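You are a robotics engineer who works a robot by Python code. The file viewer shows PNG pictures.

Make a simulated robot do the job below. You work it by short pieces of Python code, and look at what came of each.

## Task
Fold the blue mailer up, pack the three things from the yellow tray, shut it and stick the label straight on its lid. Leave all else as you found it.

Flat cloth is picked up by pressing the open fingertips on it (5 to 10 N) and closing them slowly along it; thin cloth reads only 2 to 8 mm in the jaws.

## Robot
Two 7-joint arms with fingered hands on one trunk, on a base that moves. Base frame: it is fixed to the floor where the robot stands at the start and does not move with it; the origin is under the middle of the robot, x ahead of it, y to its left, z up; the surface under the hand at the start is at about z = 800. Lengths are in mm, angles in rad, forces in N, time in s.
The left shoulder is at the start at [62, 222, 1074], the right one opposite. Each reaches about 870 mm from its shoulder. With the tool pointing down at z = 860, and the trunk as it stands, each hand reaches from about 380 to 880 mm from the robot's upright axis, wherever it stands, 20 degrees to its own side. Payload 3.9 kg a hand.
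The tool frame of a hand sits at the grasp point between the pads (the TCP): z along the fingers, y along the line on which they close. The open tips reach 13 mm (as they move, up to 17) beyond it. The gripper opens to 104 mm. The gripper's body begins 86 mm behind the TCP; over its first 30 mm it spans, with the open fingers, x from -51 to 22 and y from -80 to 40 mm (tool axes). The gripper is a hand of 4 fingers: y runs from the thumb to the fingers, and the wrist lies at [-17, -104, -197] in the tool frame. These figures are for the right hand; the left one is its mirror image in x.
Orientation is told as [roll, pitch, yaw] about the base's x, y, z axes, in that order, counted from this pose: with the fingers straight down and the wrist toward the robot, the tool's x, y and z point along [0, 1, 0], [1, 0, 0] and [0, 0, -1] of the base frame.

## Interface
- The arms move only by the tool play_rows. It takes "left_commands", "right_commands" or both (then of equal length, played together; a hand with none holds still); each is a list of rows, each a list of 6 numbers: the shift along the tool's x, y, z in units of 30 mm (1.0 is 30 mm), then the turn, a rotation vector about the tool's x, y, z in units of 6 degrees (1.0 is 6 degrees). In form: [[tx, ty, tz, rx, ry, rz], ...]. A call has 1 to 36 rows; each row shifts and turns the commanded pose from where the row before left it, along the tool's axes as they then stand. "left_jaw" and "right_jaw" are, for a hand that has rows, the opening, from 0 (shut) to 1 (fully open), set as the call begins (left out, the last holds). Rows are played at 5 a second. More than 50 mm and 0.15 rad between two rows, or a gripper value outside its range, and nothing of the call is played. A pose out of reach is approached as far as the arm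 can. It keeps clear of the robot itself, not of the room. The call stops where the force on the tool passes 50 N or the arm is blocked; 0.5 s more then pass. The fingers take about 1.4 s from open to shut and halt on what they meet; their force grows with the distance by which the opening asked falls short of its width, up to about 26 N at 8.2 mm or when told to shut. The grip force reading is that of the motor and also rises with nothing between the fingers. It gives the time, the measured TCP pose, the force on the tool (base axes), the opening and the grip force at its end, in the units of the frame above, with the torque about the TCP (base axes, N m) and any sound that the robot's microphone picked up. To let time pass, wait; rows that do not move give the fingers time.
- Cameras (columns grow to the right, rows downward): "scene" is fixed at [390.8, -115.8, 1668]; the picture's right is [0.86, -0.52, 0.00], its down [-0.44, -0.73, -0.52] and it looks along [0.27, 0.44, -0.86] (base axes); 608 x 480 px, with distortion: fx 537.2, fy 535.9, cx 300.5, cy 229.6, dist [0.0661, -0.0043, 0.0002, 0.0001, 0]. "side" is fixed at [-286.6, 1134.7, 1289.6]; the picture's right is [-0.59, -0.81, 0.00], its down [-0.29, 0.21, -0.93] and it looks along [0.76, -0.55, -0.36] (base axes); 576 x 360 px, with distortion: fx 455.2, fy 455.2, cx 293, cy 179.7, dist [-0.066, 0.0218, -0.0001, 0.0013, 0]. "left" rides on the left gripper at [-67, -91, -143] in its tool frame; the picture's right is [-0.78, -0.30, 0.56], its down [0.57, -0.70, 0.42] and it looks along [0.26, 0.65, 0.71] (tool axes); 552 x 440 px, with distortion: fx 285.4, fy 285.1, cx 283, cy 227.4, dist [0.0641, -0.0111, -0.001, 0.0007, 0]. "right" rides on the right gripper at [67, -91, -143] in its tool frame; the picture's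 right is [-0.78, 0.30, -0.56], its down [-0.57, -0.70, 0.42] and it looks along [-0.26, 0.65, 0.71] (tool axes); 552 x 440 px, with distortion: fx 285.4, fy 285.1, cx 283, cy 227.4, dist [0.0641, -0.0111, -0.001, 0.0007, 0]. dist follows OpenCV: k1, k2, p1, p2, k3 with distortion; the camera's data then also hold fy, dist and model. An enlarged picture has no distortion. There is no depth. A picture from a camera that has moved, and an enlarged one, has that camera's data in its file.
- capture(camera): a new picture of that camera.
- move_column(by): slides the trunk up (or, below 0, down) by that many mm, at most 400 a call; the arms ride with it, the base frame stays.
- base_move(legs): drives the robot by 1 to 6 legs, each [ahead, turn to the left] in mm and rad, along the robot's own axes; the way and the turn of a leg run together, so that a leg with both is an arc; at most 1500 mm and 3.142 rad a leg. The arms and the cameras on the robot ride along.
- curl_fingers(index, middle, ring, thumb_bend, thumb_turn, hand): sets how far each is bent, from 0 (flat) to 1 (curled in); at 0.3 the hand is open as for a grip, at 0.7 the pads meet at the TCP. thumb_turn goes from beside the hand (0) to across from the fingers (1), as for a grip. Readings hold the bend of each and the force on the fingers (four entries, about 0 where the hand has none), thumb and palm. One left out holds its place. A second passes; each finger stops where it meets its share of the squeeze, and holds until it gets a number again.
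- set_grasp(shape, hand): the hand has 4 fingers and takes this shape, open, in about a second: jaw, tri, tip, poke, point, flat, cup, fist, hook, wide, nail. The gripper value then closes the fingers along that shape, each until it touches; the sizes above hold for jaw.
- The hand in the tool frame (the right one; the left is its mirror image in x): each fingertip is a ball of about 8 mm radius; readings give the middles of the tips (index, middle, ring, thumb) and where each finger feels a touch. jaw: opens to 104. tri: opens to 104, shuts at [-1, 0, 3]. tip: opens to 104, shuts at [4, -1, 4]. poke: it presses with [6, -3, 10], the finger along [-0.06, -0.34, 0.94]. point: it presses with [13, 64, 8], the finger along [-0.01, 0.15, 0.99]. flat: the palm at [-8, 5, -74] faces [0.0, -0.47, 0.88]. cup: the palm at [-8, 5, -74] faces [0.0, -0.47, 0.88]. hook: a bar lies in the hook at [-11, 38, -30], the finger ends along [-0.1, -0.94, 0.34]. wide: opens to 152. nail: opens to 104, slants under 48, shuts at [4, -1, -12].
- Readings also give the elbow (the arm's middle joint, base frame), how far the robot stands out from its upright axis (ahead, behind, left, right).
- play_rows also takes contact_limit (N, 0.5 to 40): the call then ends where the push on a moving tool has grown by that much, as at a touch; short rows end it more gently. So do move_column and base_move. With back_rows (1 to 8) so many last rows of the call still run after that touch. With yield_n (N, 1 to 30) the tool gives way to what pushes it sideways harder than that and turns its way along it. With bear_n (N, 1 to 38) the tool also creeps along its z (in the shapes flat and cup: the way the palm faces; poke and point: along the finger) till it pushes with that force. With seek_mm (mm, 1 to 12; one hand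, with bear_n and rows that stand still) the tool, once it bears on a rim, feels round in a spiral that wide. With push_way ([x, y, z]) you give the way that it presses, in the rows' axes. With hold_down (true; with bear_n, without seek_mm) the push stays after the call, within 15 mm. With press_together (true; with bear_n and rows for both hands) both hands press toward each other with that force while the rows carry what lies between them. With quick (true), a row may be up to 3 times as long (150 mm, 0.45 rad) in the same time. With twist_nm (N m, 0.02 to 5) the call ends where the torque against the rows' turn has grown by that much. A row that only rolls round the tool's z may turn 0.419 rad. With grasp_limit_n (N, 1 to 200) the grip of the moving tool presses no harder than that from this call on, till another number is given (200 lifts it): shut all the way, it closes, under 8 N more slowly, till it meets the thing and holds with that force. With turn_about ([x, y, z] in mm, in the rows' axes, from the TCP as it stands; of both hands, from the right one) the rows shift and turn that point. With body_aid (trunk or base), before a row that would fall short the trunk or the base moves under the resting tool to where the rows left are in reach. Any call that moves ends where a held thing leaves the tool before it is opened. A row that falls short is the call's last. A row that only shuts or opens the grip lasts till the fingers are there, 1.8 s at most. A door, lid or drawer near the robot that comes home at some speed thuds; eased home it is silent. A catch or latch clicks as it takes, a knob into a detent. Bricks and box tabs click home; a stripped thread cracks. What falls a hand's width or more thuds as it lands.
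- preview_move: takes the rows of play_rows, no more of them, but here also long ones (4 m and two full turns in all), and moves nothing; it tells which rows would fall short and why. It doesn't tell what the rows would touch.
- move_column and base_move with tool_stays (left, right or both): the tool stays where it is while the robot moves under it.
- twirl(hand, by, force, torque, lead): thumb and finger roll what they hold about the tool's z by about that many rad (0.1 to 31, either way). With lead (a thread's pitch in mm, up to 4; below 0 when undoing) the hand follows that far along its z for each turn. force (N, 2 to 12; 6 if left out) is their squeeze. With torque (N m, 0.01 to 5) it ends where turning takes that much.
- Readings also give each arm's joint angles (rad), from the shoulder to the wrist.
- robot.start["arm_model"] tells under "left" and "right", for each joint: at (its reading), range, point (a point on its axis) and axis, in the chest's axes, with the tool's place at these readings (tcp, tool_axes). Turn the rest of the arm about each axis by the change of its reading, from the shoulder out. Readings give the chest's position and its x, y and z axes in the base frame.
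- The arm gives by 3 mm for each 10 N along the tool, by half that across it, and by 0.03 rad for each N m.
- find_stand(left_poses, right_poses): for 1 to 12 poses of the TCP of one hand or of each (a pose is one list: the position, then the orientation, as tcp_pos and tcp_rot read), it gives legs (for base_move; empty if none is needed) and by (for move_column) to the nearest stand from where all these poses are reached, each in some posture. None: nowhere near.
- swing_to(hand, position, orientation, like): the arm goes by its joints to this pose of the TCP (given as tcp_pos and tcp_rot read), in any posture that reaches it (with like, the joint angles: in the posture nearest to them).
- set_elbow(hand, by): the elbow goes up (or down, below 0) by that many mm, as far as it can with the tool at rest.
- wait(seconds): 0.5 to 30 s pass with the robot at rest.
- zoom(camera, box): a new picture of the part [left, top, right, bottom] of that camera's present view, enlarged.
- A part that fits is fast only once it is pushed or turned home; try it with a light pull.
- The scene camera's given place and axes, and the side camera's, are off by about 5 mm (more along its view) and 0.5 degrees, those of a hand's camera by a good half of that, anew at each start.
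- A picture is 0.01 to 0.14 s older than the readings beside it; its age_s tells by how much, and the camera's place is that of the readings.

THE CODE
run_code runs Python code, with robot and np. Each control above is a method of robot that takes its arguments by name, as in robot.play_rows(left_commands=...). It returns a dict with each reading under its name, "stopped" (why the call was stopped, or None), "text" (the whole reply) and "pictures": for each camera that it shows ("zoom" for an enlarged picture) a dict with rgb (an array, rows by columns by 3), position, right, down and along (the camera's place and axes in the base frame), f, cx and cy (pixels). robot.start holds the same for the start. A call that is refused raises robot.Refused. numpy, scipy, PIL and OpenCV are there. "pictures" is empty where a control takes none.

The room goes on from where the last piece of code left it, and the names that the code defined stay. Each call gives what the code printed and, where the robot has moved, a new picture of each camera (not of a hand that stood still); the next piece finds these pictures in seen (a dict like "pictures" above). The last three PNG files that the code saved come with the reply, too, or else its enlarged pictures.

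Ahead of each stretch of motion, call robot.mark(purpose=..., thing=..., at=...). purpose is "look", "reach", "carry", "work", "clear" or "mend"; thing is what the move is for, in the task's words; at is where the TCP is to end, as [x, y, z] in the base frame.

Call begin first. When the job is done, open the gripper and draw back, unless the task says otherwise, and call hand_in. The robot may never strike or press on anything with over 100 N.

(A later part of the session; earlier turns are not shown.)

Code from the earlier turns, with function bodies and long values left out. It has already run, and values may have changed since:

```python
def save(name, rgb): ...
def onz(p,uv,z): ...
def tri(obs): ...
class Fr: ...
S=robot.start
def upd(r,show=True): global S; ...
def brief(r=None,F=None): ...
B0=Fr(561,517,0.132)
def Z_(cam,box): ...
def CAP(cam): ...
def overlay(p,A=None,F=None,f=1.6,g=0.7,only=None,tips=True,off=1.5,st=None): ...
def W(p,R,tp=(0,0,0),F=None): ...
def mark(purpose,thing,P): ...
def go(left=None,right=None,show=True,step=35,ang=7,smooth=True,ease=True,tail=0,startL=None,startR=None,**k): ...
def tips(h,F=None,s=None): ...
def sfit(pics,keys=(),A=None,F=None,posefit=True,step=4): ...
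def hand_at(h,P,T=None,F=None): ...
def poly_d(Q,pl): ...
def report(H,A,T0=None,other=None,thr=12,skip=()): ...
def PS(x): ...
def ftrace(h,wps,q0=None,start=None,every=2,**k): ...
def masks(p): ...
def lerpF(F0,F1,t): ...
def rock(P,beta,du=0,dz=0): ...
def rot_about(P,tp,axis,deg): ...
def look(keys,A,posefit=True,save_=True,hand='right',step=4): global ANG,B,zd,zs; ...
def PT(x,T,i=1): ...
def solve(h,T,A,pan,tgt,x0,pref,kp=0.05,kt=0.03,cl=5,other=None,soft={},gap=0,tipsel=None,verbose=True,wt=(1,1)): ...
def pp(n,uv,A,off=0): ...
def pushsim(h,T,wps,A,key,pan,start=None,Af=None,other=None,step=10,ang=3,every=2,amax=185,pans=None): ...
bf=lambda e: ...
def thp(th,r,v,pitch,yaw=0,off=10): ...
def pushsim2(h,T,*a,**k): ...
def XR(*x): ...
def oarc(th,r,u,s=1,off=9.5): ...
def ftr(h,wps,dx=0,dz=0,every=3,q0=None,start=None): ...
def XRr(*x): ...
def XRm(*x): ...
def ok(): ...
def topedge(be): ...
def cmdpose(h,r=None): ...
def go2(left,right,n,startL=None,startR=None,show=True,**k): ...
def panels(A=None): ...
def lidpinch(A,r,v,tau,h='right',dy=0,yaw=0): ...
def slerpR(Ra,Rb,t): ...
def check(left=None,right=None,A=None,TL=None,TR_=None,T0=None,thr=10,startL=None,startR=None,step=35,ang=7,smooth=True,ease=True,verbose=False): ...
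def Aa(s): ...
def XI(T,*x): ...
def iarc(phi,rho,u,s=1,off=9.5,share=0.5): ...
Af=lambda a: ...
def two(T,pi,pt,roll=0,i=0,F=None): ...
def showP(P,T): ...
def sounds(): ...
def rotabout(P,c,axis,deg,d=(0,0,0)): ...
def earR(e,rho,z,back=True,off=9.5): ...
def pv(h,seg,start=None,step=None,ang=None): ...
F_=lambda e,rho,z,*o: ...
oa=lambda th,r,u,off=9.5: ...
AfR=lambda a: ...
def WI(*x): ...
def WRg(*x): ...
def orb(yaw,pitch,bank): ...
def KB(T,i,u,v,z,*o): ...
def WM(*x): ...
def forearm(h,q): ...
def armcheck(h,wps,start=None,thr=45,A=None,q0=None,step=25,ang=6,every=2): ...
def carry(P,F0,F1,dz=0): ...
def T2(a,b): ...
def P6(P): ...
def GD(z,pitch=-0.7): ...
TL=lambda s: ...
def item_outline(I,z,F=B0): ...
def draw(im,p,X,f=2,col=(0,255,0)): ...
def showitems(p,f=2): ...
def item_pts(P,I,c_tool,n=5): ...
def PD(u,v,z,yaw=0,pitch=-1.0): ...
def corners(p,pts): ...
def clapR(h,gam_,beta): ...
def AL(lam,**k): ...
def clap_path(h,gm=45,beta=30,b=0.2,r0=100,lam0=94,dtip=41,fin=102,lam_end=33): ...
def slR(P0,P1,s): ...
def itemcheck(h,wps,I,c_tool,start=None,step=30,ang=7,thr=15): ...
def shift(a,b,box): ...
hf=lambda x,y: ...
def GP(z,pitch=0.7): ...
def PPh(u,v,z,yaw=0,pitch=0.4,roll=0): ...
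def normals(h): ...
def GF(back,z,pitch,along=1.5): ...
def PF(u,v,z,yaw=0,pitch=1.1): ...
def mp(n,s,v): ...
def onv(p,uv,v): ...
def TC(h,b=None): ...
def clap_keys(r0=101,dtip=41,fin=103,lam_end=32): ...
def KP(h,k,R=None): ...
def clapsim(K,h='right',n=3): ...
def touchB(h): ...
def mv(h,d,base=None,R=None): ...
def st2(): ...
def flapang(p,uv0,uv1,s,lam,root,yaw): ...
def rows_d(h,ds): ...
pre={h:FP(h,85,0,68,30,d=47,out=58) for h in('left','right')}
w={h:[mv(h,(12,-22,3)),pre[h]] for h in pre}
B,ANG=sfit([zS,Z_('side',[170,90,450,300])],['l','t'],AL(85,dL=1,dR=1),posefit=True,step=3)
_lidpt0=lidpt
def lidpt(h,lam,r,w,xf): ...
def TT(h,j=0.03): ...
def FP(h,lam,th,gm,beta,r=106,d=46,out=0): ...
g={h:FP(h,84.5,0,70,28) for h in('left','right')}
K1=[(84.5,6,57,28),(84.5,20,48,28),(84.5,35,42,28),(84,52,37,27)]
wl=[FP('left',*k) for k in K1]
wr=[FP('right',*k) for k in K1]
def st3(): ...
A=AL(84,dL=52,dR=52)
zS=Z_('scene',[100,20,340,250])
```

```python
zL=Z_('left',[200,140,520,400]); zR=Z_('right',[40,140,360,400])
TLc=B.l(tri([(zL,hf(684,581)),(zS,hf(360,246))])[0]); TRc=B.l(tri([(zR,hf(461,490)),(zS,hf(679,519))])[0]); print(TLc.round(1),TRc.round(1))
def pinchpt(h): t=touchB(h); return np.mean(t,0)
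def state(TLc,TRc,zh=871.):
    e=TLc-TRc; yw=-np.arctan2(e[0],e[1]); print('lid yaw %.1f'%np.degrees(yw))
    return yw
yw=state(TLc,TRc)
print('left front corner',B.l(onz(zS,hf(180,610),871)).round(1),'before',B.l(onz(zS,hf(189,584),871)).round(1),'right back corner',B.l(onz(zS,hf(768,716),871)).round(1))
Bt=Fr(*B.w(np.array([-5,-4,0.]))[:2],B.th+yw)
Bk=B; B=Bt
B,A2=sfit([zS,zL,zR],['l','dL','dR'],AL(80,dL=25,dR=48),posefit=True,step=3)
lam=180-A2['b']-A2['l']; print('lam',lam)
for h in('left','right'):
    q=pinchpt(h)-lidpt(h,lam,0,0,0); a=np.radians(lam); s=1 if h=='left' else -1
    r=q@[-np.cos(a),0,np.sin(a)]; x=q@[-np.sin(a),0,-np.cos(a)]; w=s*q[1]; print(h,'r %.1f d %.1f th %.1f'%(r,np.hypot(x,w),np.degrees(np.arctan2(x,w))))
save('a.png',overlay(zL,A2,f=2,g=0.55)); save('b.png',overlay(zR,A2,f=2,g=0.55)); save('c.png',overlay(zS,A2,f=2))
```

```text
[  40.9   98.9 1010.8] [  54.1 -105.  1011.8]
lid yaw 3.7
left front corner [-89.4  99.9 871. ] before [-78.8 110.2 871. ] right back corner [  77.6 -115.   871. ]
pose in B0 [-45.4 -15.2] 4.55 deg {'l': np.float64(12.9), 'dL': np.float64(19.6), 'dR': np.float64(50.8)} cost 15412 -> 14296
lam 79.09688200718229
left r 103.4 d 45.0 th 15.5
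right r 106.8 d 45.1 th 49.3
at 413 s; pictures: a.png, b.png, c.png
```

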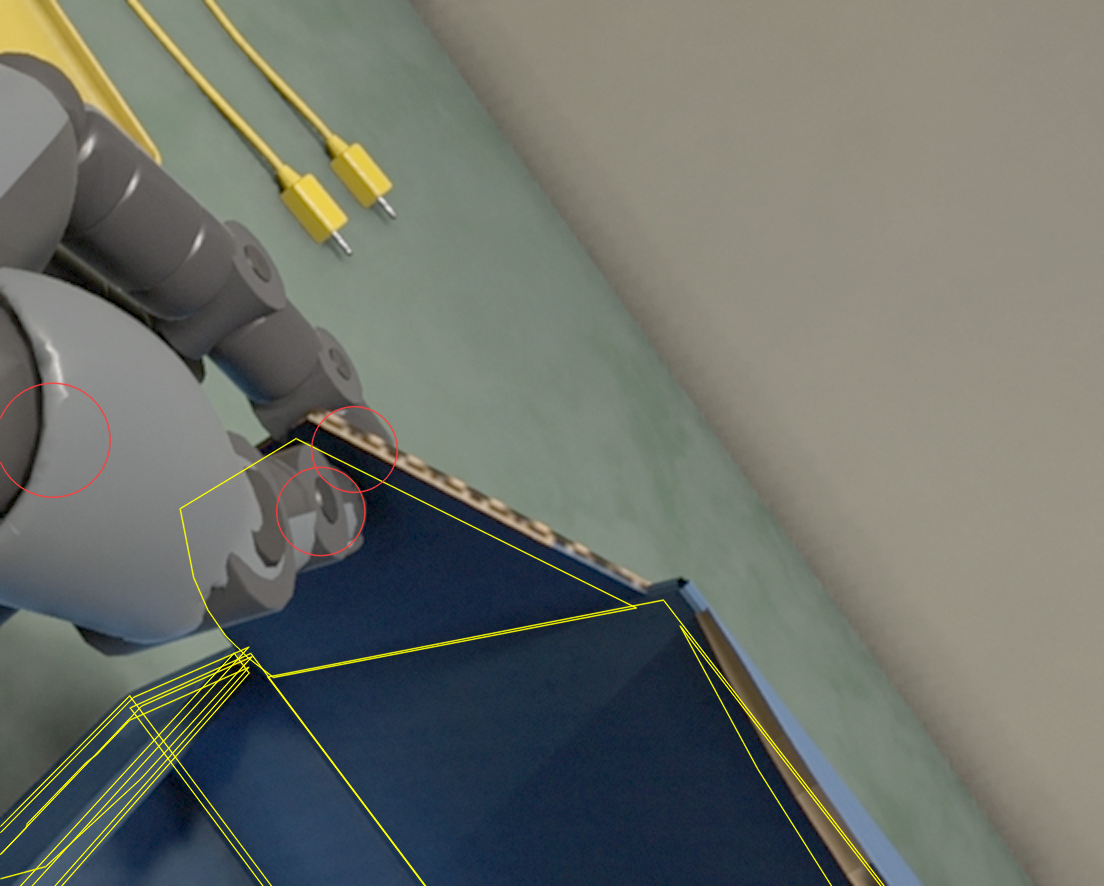

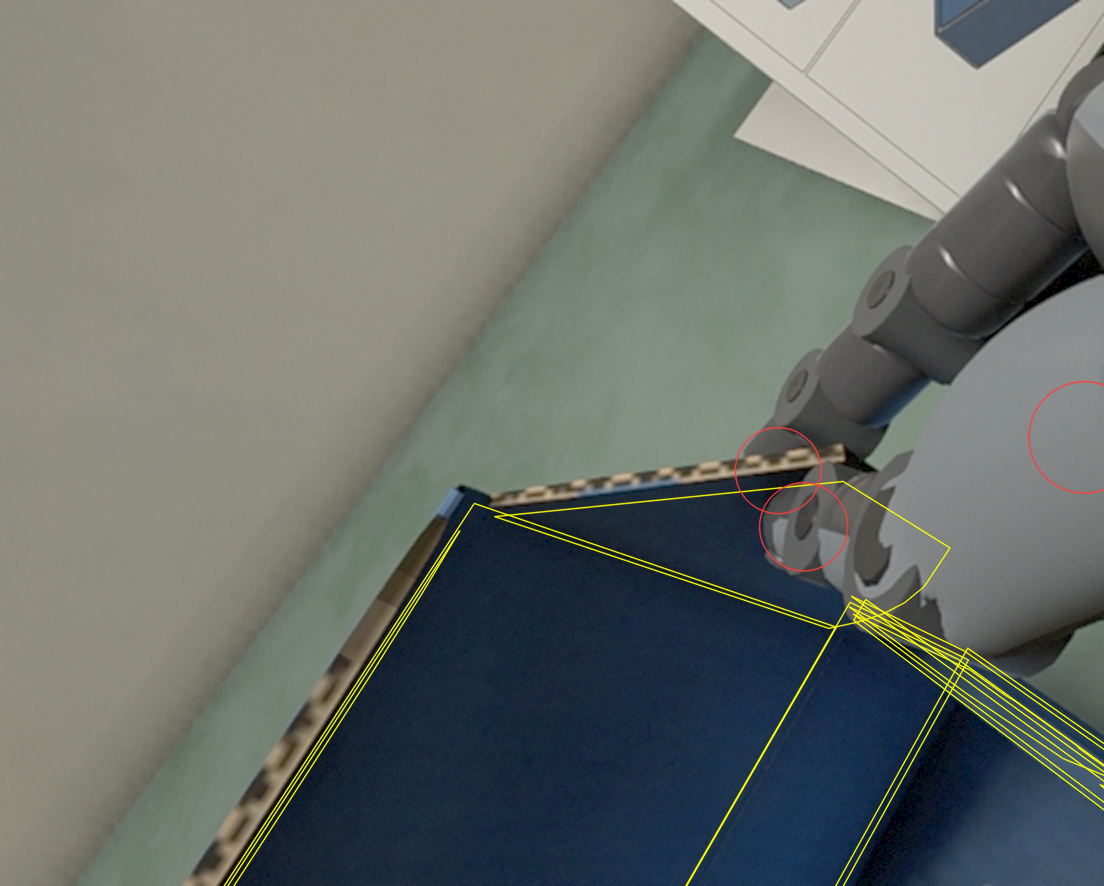

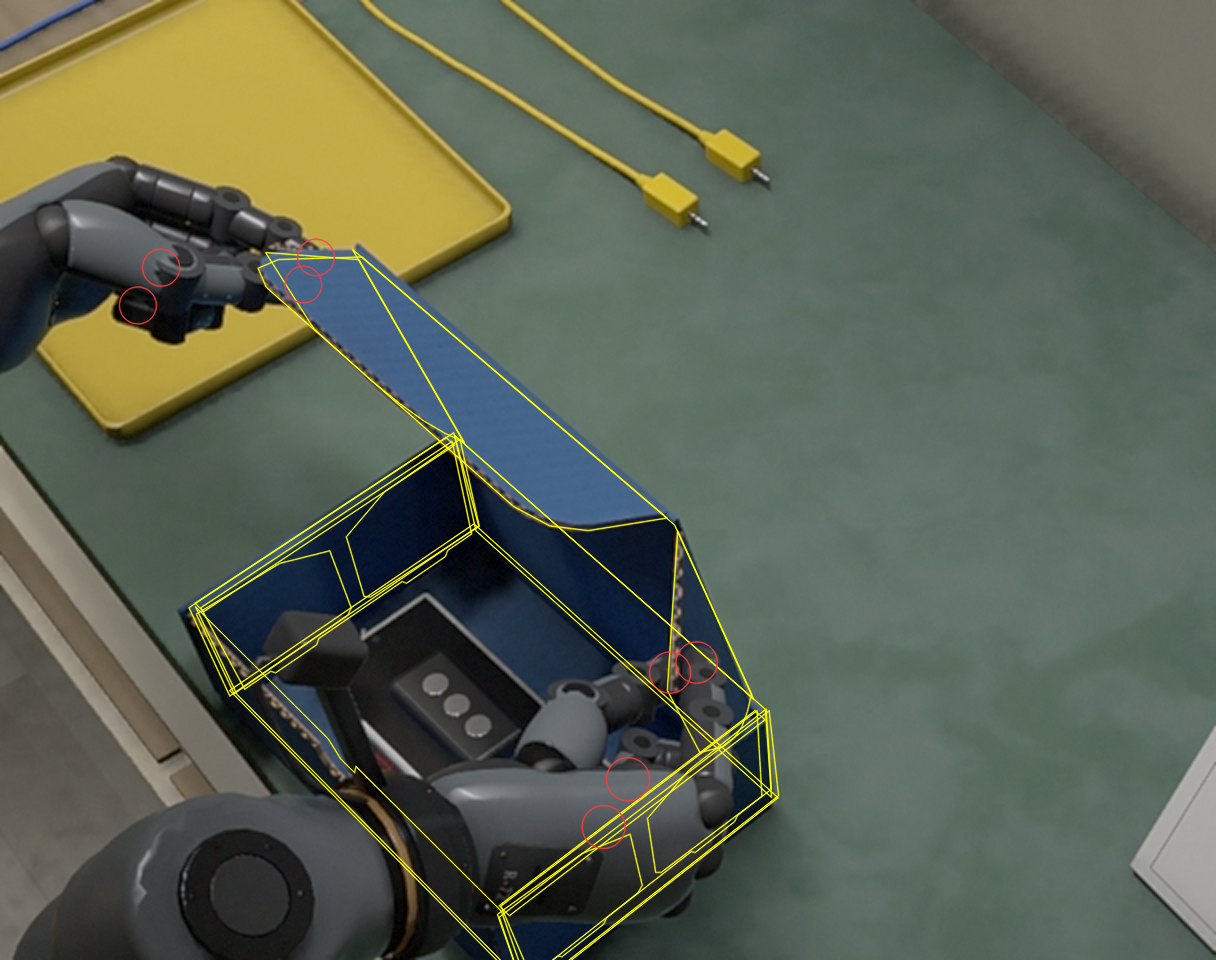

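```python
B=Bk
K2=[(84.5,68,33,27),(84.5,85,29,26),(84,104,27,25)]
wl2=[FP('left',*k) for k in K2]; wr2=[FP('right',*k) for k in K2]
go(left=wl2,right=wr2,startL=wl[-1],startR=wr[-1],dry=True,step=5,ang=3,ease=False)
go(left=wl2,right=wr2,startL=wl[-1],startR=wr[-1],step=5,ang=3,ease=False,tail=2)
st3(); A=AL(84,dL=100,dR=100)
zS=Z_('scene',[100,20,340,250]); zL=Z_('left',[200,140,520,400]); zR=Z_('right',[40,140,360,400])
save('a.png',overlay(zL,A,f=2,g=0.55)); save('b.png',overlay(zR,A,f=2,g=0.55)); save('c.png',overlay(zS,A,f=2))
```

```text
every row is in reach
left fingertips at the last pose, as now bent (base frame): [[530.0, 603.0, 972.0], [467.0, 613.0, 981.0], [452.0, 611.0, 967.0], [522.0, 596.0, 967.0]]
right fingertips at the last pose, as now bent (base frame): [[560.0, 411.0, 971.0], [505.0, 380.0, 978.0], [490.0, 376.0, 964.0], [550.0, 417.0, 966.0]]
t 415.5 stopped: None
  L box [ 15.5 102.9 968.9] rpy [-67.5  10.5  66.9] F [ 0.1 14.7 -0.2] w 0.0 ff [44.5, 0.0, 0.1, 0.0, 29.3, 0.0]
  R box [  17.2 -101.9  969.1] rpy [ 67.8  10.6 -67.4] F [ -0.2 -16.    3.8] w 0.0 ff [46.2, 0.1, 0.0, 0.0, 30.2, 0.0]
  left [-8.4, 9.6, 4.3] [-2.1, -4.9, 2.1] [array([ 26. , 106.1, 973.2]), array([  8.7, 102.2, 974. ])] mean F [ 0.2 14.5  0.2] [0.03, -0.1, 0.7] [ 0.06  0.35 -0.74  1.98 -0.73 -1.23  2.66]
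  right [7.1, 5.0, 4.8] [1.2, -9.2, 2.8] [array([  25.8, -101.5,  972. ]), array([  9.3, -99.1, 976.7])] mean F [  0.2 -16.1   5.4] [-0.03, -0.09, -0.72] [ 0.08  0.4  -0.74  1.98 -0.68 -1.2   2.67]
at 416 s; pictures: scene, right, left, side, a.png, b.png, c.png
```

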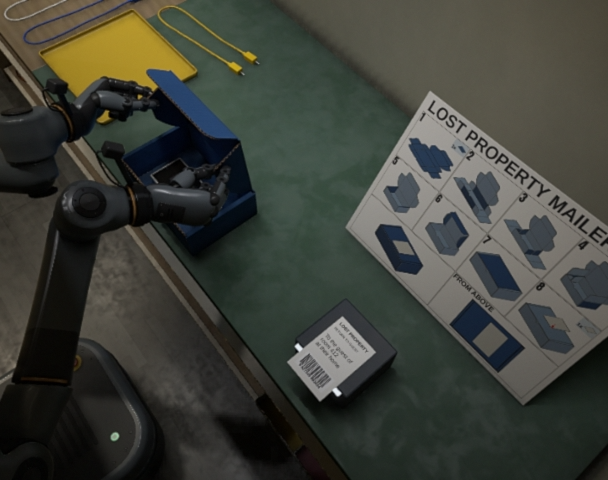

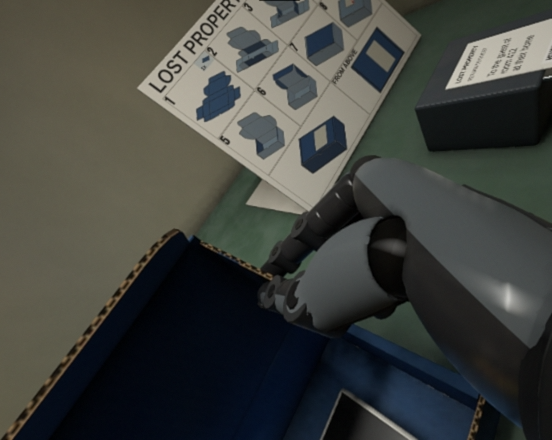

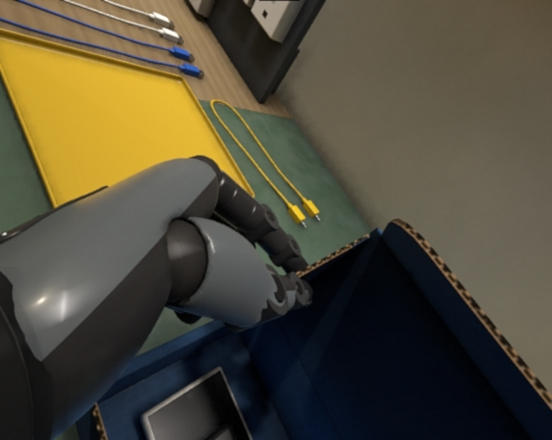

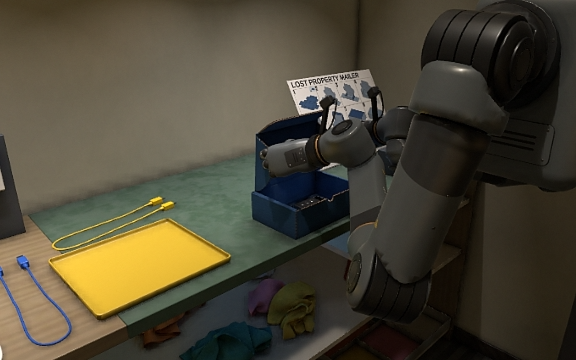

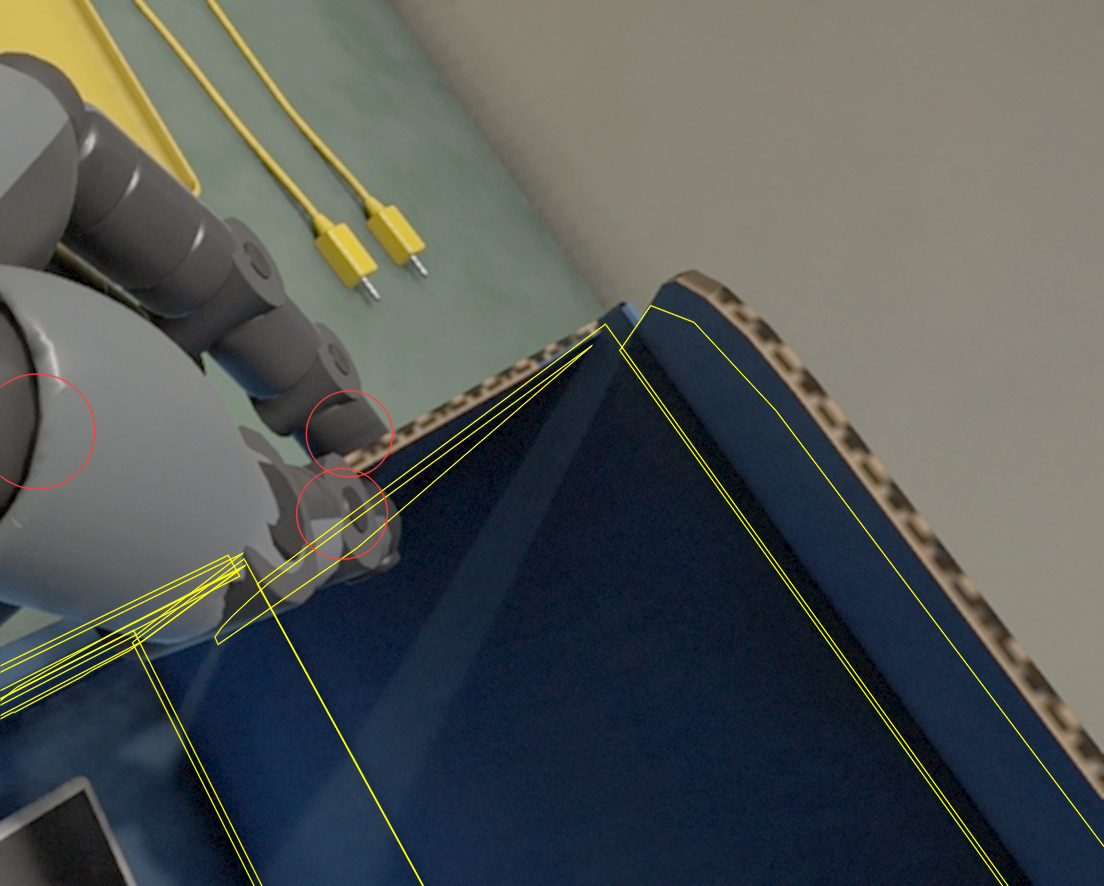

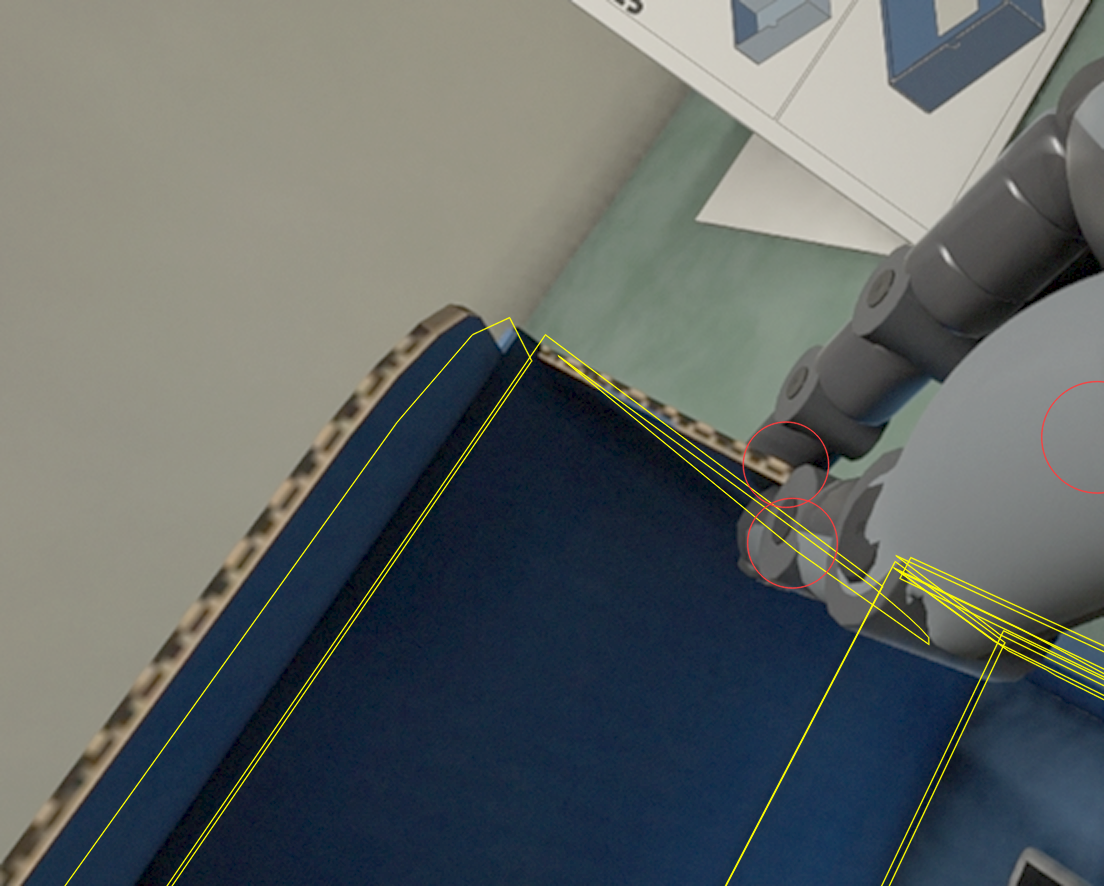

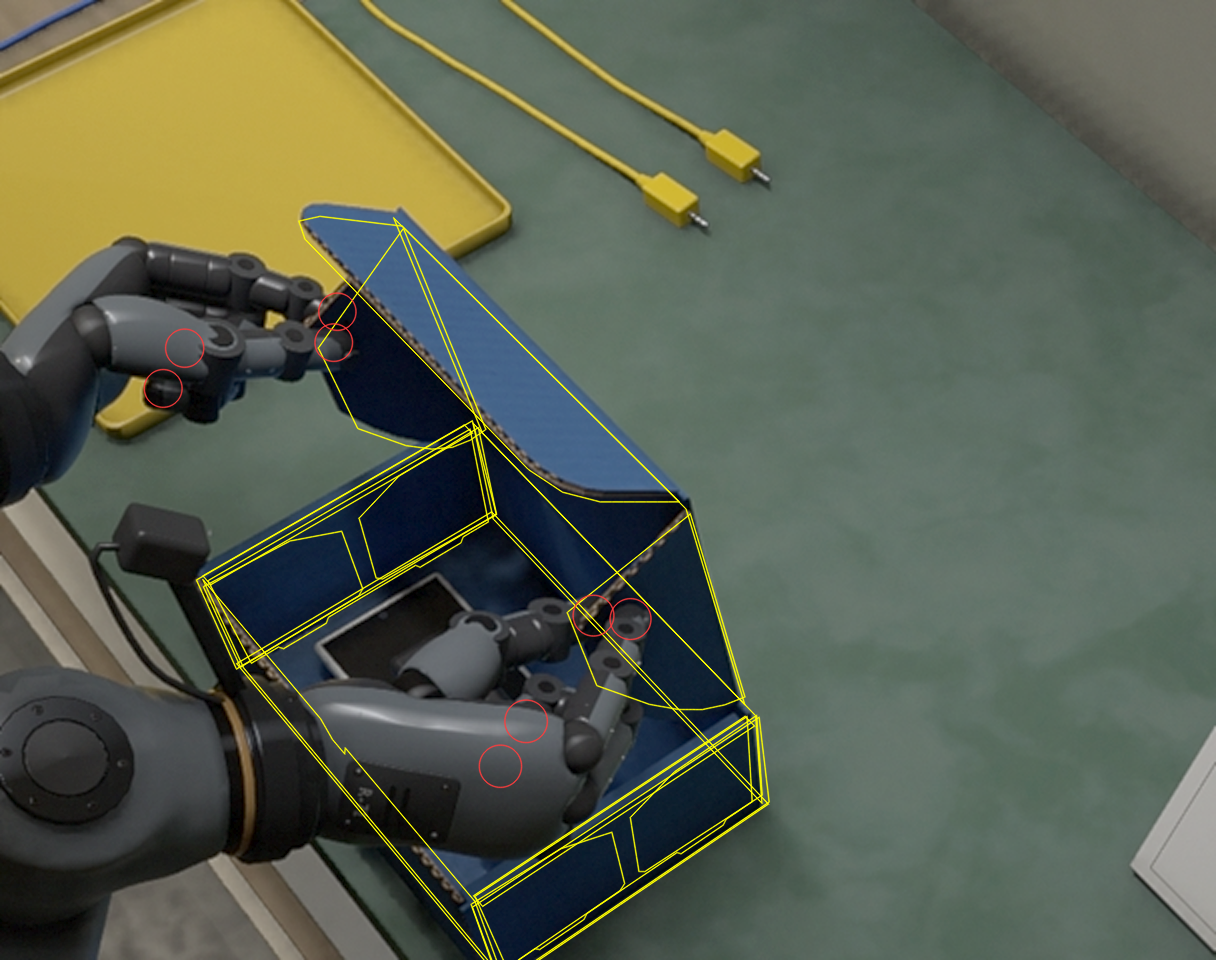

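```python
K3=[(76,102,27,25),(66,101,27,23),(54,100,27,21),(47,99,28,19.5),(43,97,28,18.5)]
wl3=[FP('left',*k) for k in K3]; wr3=[FP('right',*k) for k in K3]
go(left=wl3,right=wr3,startL=wl2[-1],startR=wr2[-1],dry=True,step=8,ang=3)
upd(robot.play_rows(left_commands=[[0]*6]*4,right_commands=[[0]*6]*4,left_jaw=0,right_jaw=0,grasp_limit_n=6)); st3()
if abs(S['left_mean force'][1])<11:
    go(left=wl3[:3],right=wr3[:3],startL=wl2[-1],startR=wr2[-1],step=8,ang=3,tail=2); st3()
A=AL(54,dL=100,dR=100)
zS=Z_('scene',[100,20,340,250]); zL=Z_('left',[200,140,520,400]); zR=Z_('right',[40,140,360,400]); zD=Z_('side',[220,100,400,250])
save('a.png',overlay(zD,A,f=2,g=0.55)); save('b.png',overlay(zR,A,f=2,g=0.55)); save('c.png',overlay(zS,A,f=2))
```

```text
every row is in reach
left fingertips at the last pose, as now bent (base frame): [[478.0, 602.0, 912.0], [414.0, 611.0, 912.0], [401.0, 610.0, 897.0], [471.0, 588.0, 908.0]]
right fingertips at the last pose, as now bent (base frame): [[510.0, 397.0, 908.0], [453.0, 366.0, 910.0], [440.0, 362.0, 894.0], [499.0, 407.0, 906.0]]
t 416.8 stopped: None
  L box [ 14.4  98.3 969.6] rpy [-67.6  10.7  66. ] F [-1.8  7.2  0.6] w 0.0 ff [17.7, 0.0, 0.0, 0.1, 9.6, 0.1]
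  R box [ 16.  -98.2 970.3] rpy [ 67.9  10.6 -66.6] F [-0.6 -9.8  4.6] w 0.0 ff [22.5, 0.0, 0.0, 0.0, 12.6, 0.0]
  left [-7.6, 9.5, 3.6] [-1.1, -8.3, 4.3] [array([ 26.1, 100.3, 973.6]), array([  9.6,  95.2, 974.1])] mean F [-0.3 10.4  0.3] [-0.03, -0.04, 0.27] [ 0.06  0.36 -0.74  1.98 -0.72 -1.22  2.66]
  right [7.1, 5.0, 4.8] [2.3, -12.7, 3.5] [array([ 25.5, -95.9, 973.5]), array([  7.8, -90.7, 976.5])] mean F [ -0.4 -11.9   5.3] [0.01, -0.03, -0.37] [ 0.08  0.41 -0.75  1.98 -0.67 -1.19  2.66]
t 419.1 stopped: None
  L box [-27.6 100.6 927.7] rpy [-71.3   9.1  65.2] F [-1.   4.1 -0.1] w 0.0 ff [13.0, 0.0, 0.0, 0.1, 9.1, 0.1]
  R box [-26.3 -99.4 927.9] rpy [ 71.8   8.9 -65.3] F [-2.2 -4.9  4.7] w 0.0 ff [14.8, 0.0, 0.0, 0.0, 10.1, 0.0]
  left [-8.0, 8.9, 3.6] [0.9, -9.8, 4.2] [array([-17.3, 103.3, 932.5]), array([-34.1,  99.3, 931. ])] mean F [-0.4  4.5  0.1] [-0.03, -0.13, 0.18] [-0.16  0.32 -0.74  1.94 -1.   -1.03  2.8 ]
  right [7.9, 6.1, 5.7] [-0.8, -13.2, 3.5] [array([-17.8, -98.3, 932. ]), array([-34.9, -92.7, 931. ])] mean F [-1.8 -5.6  5.2] [0.04, -0.17, -0.2] [-0.18  0.31 -0.7   1.94 -0.98 -0.93  2.76]
at 419 s; pictures: scene, right, left, side, a.png, b.png, c.png
```

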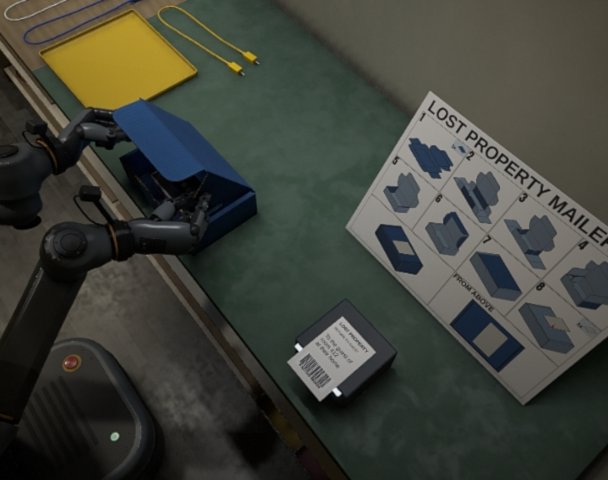

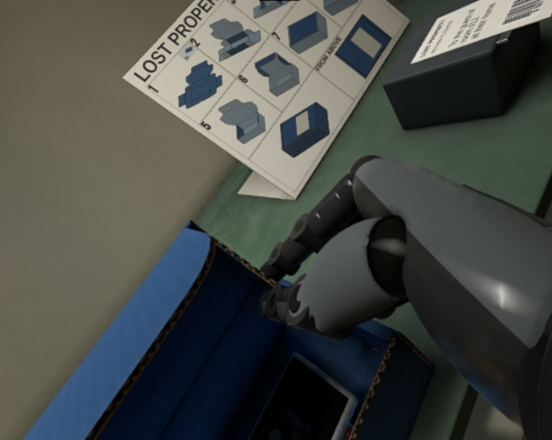

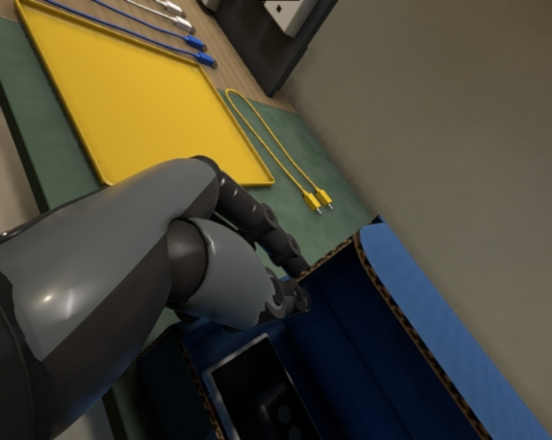

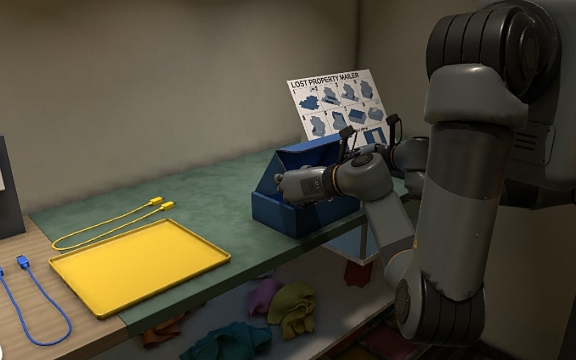

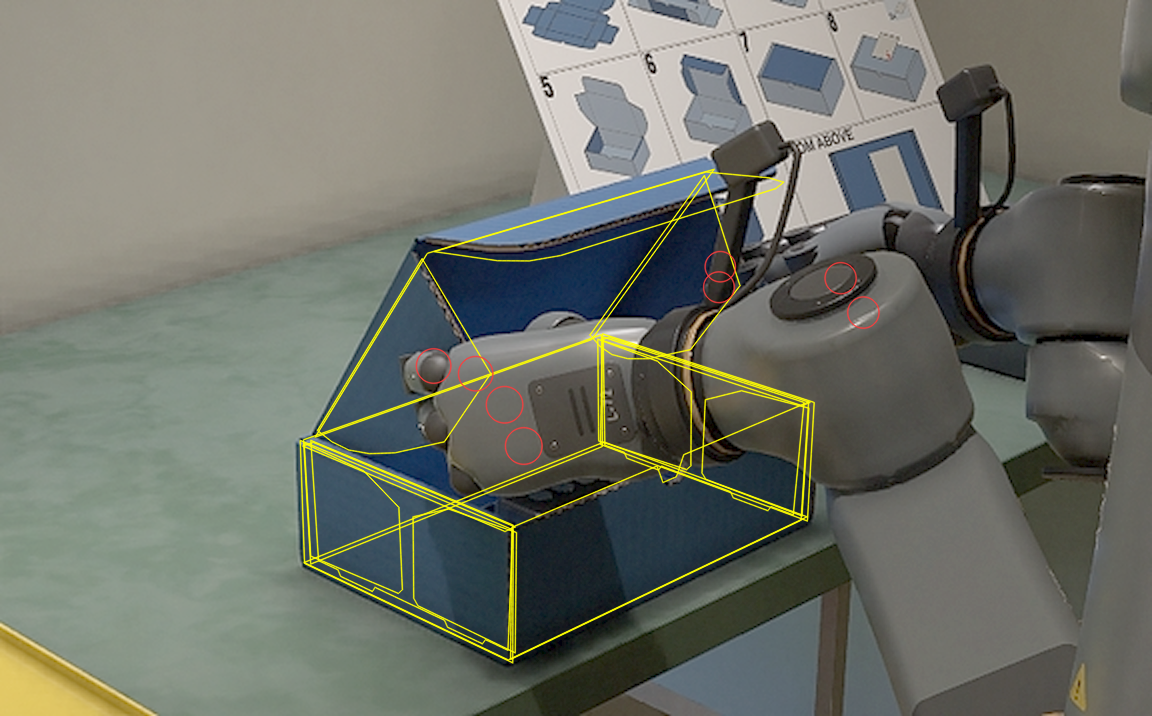

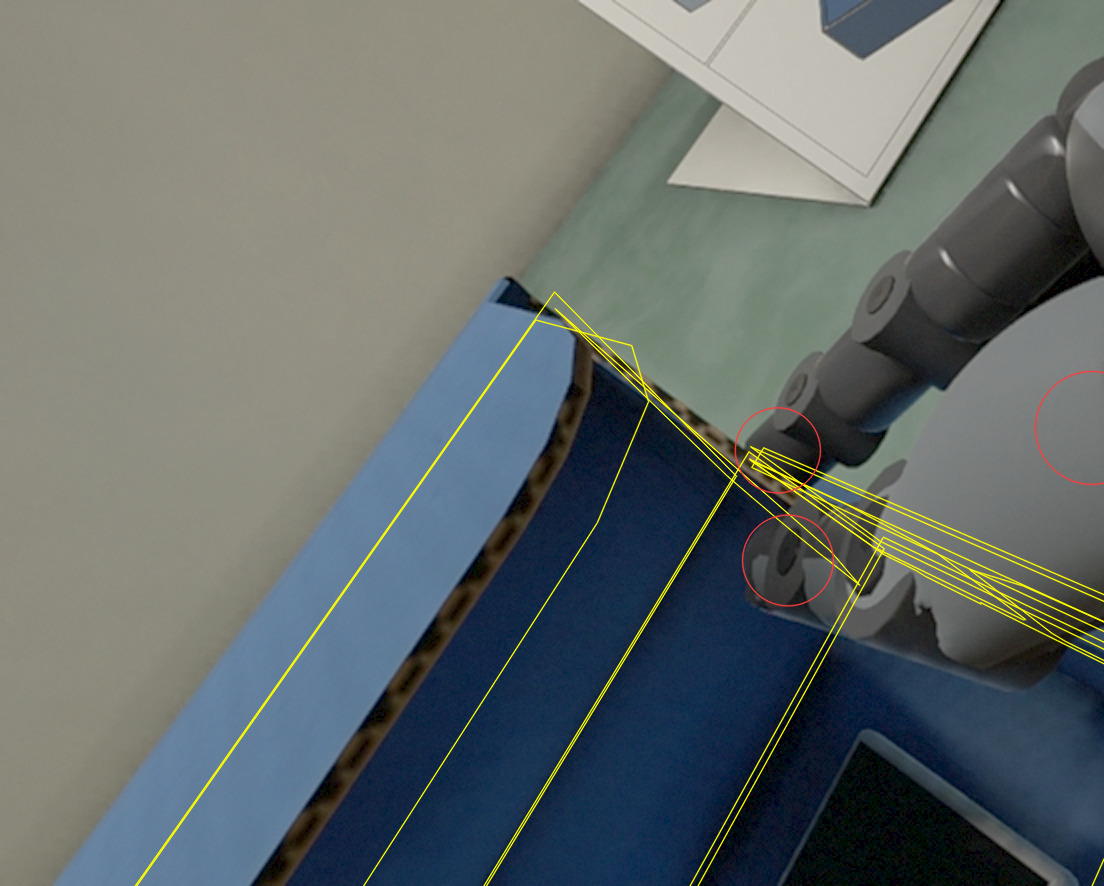

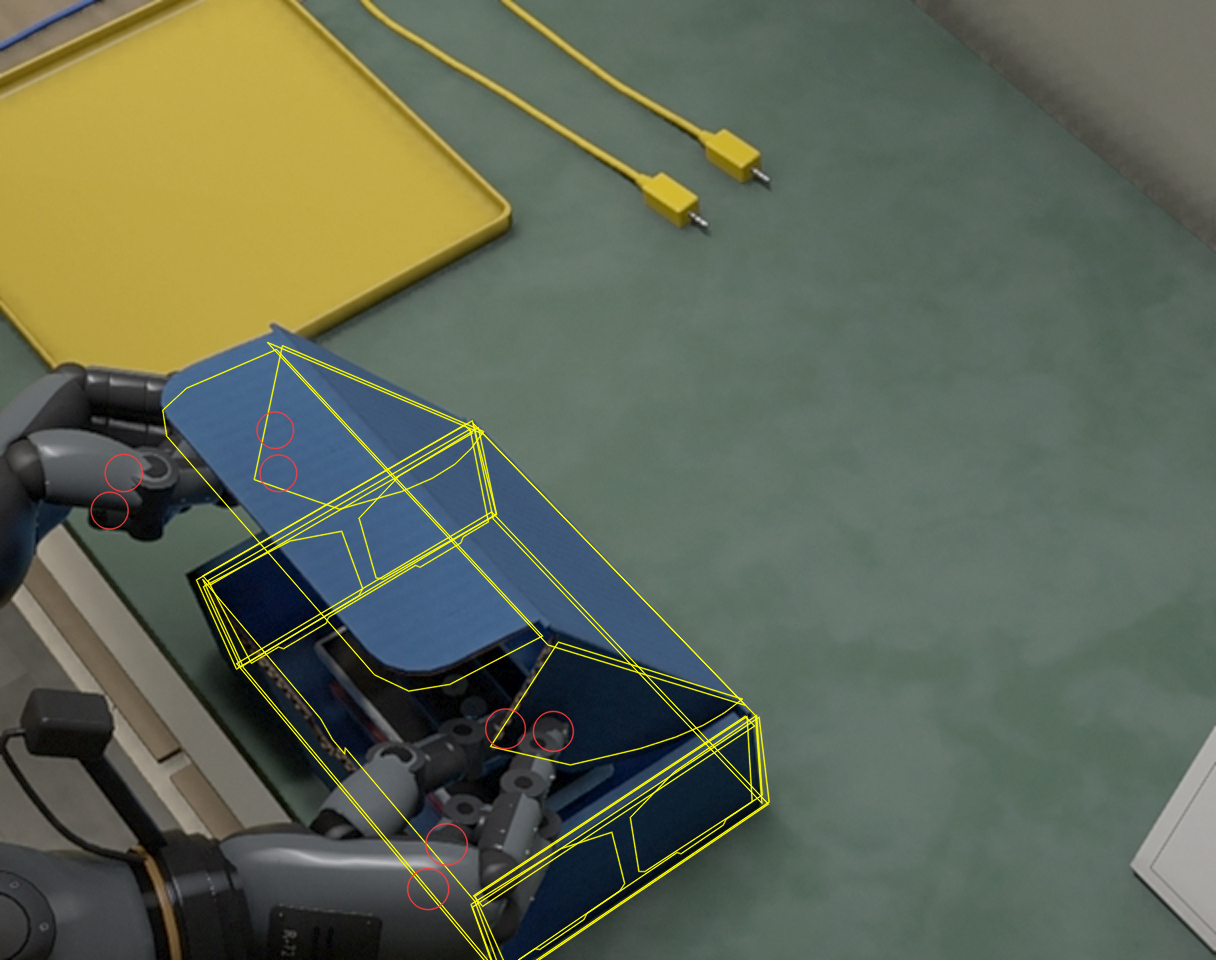

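```python
K4=[(47,101,28,19.5),(41.5,100,28,18.5)]
wl4=[FP('left',*k) for k in K4]; wr4=[FP('right',*k) for k in K4]
k=K4[-1]; A=AL(43,dL=97,dR=97)
for h,w in(('left',wl4),('right',wr4)): print(report(hand_at(h,w[-1]),A,thr=20,skip=('dL','dR')))
go(left=wl4,right=wr4,startL=wl3[2],startR=wr3[2],step=5,ang=3,tail=2,contact_limit=7); st3()
zS=Z_('scene',[90,70,300,270]); zL=Z_('left',[200,140,520,400]); zR=Z_('right',[40,140,360,400]); zD=Z_('side',[230,130,380,250])
save('a.png',overlay(zD,A,f=2,g=0.5,only=[])); save('b.png',overlay(zR,A,f=2,g=0.45,only=[])); save('c.png',overlay(zS,A,f=2,g=0.5,only=[]))
```

```text
f[ring2 8 ring1 10 ring3 19] t[th1 17] efL[ring2 10 ring1 11] oL[ring2 6 ring1 7 ring3 18] rL[ring2 6 ring1 7] iL[ring2 11 ring1 12]
f[ring2 8 ring1 10] t[th1 16] efR[ring2 10 ring1 11] oR[ring2 6 ring1 7 ring3 19] rR[ring2 7 ring1 7] iR[ring2 11 ring1 12]
t 421.1 stopped: None
  L box [-38.2 100.2 905.4] rpy [-74.1   8.1  63.8] F [ 0.3  3.7 -0.5] w 0.0 ff [11.3, 0.0, 0.1, 0.1, 9.4, 0.1]
  R box [-35.9 -99.2 904. ] rpy [ 74.1   8.3 -64.3] F [-2.1 -4.1  5.4] w 0.0 ff [13.6, 0.0, 0.0, 0.0, 10.3, 0.0]
  left [-8.4, 11.0, 5.3] [0.0, -8.3, 4.0] [array([-26.9, 103.1, 910.3]), array([-45.3,  99.3, 910.4])] mean F [-0.3  3.7 -0.1] [0.08, -0.15, 0.18] [-0.24  0.3  -0.71  1.87 -1.16 -0.9   2.94]
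  right [7.9, 6.1, 5.7] [0.3, -11.9, 5.0] [array([-27.2, -97.8, 908.7]), array([-45. , -94.1, 909.3])] mean F [-2.3 -4.   5.9] [0.1, -0.18, -0.21] [-0.29  0.22 -0.63  1.86 -1.17 -0.75  2.86]
at 421 s; pictures: scene, right, left, side, a.png, b.png, c.png
```

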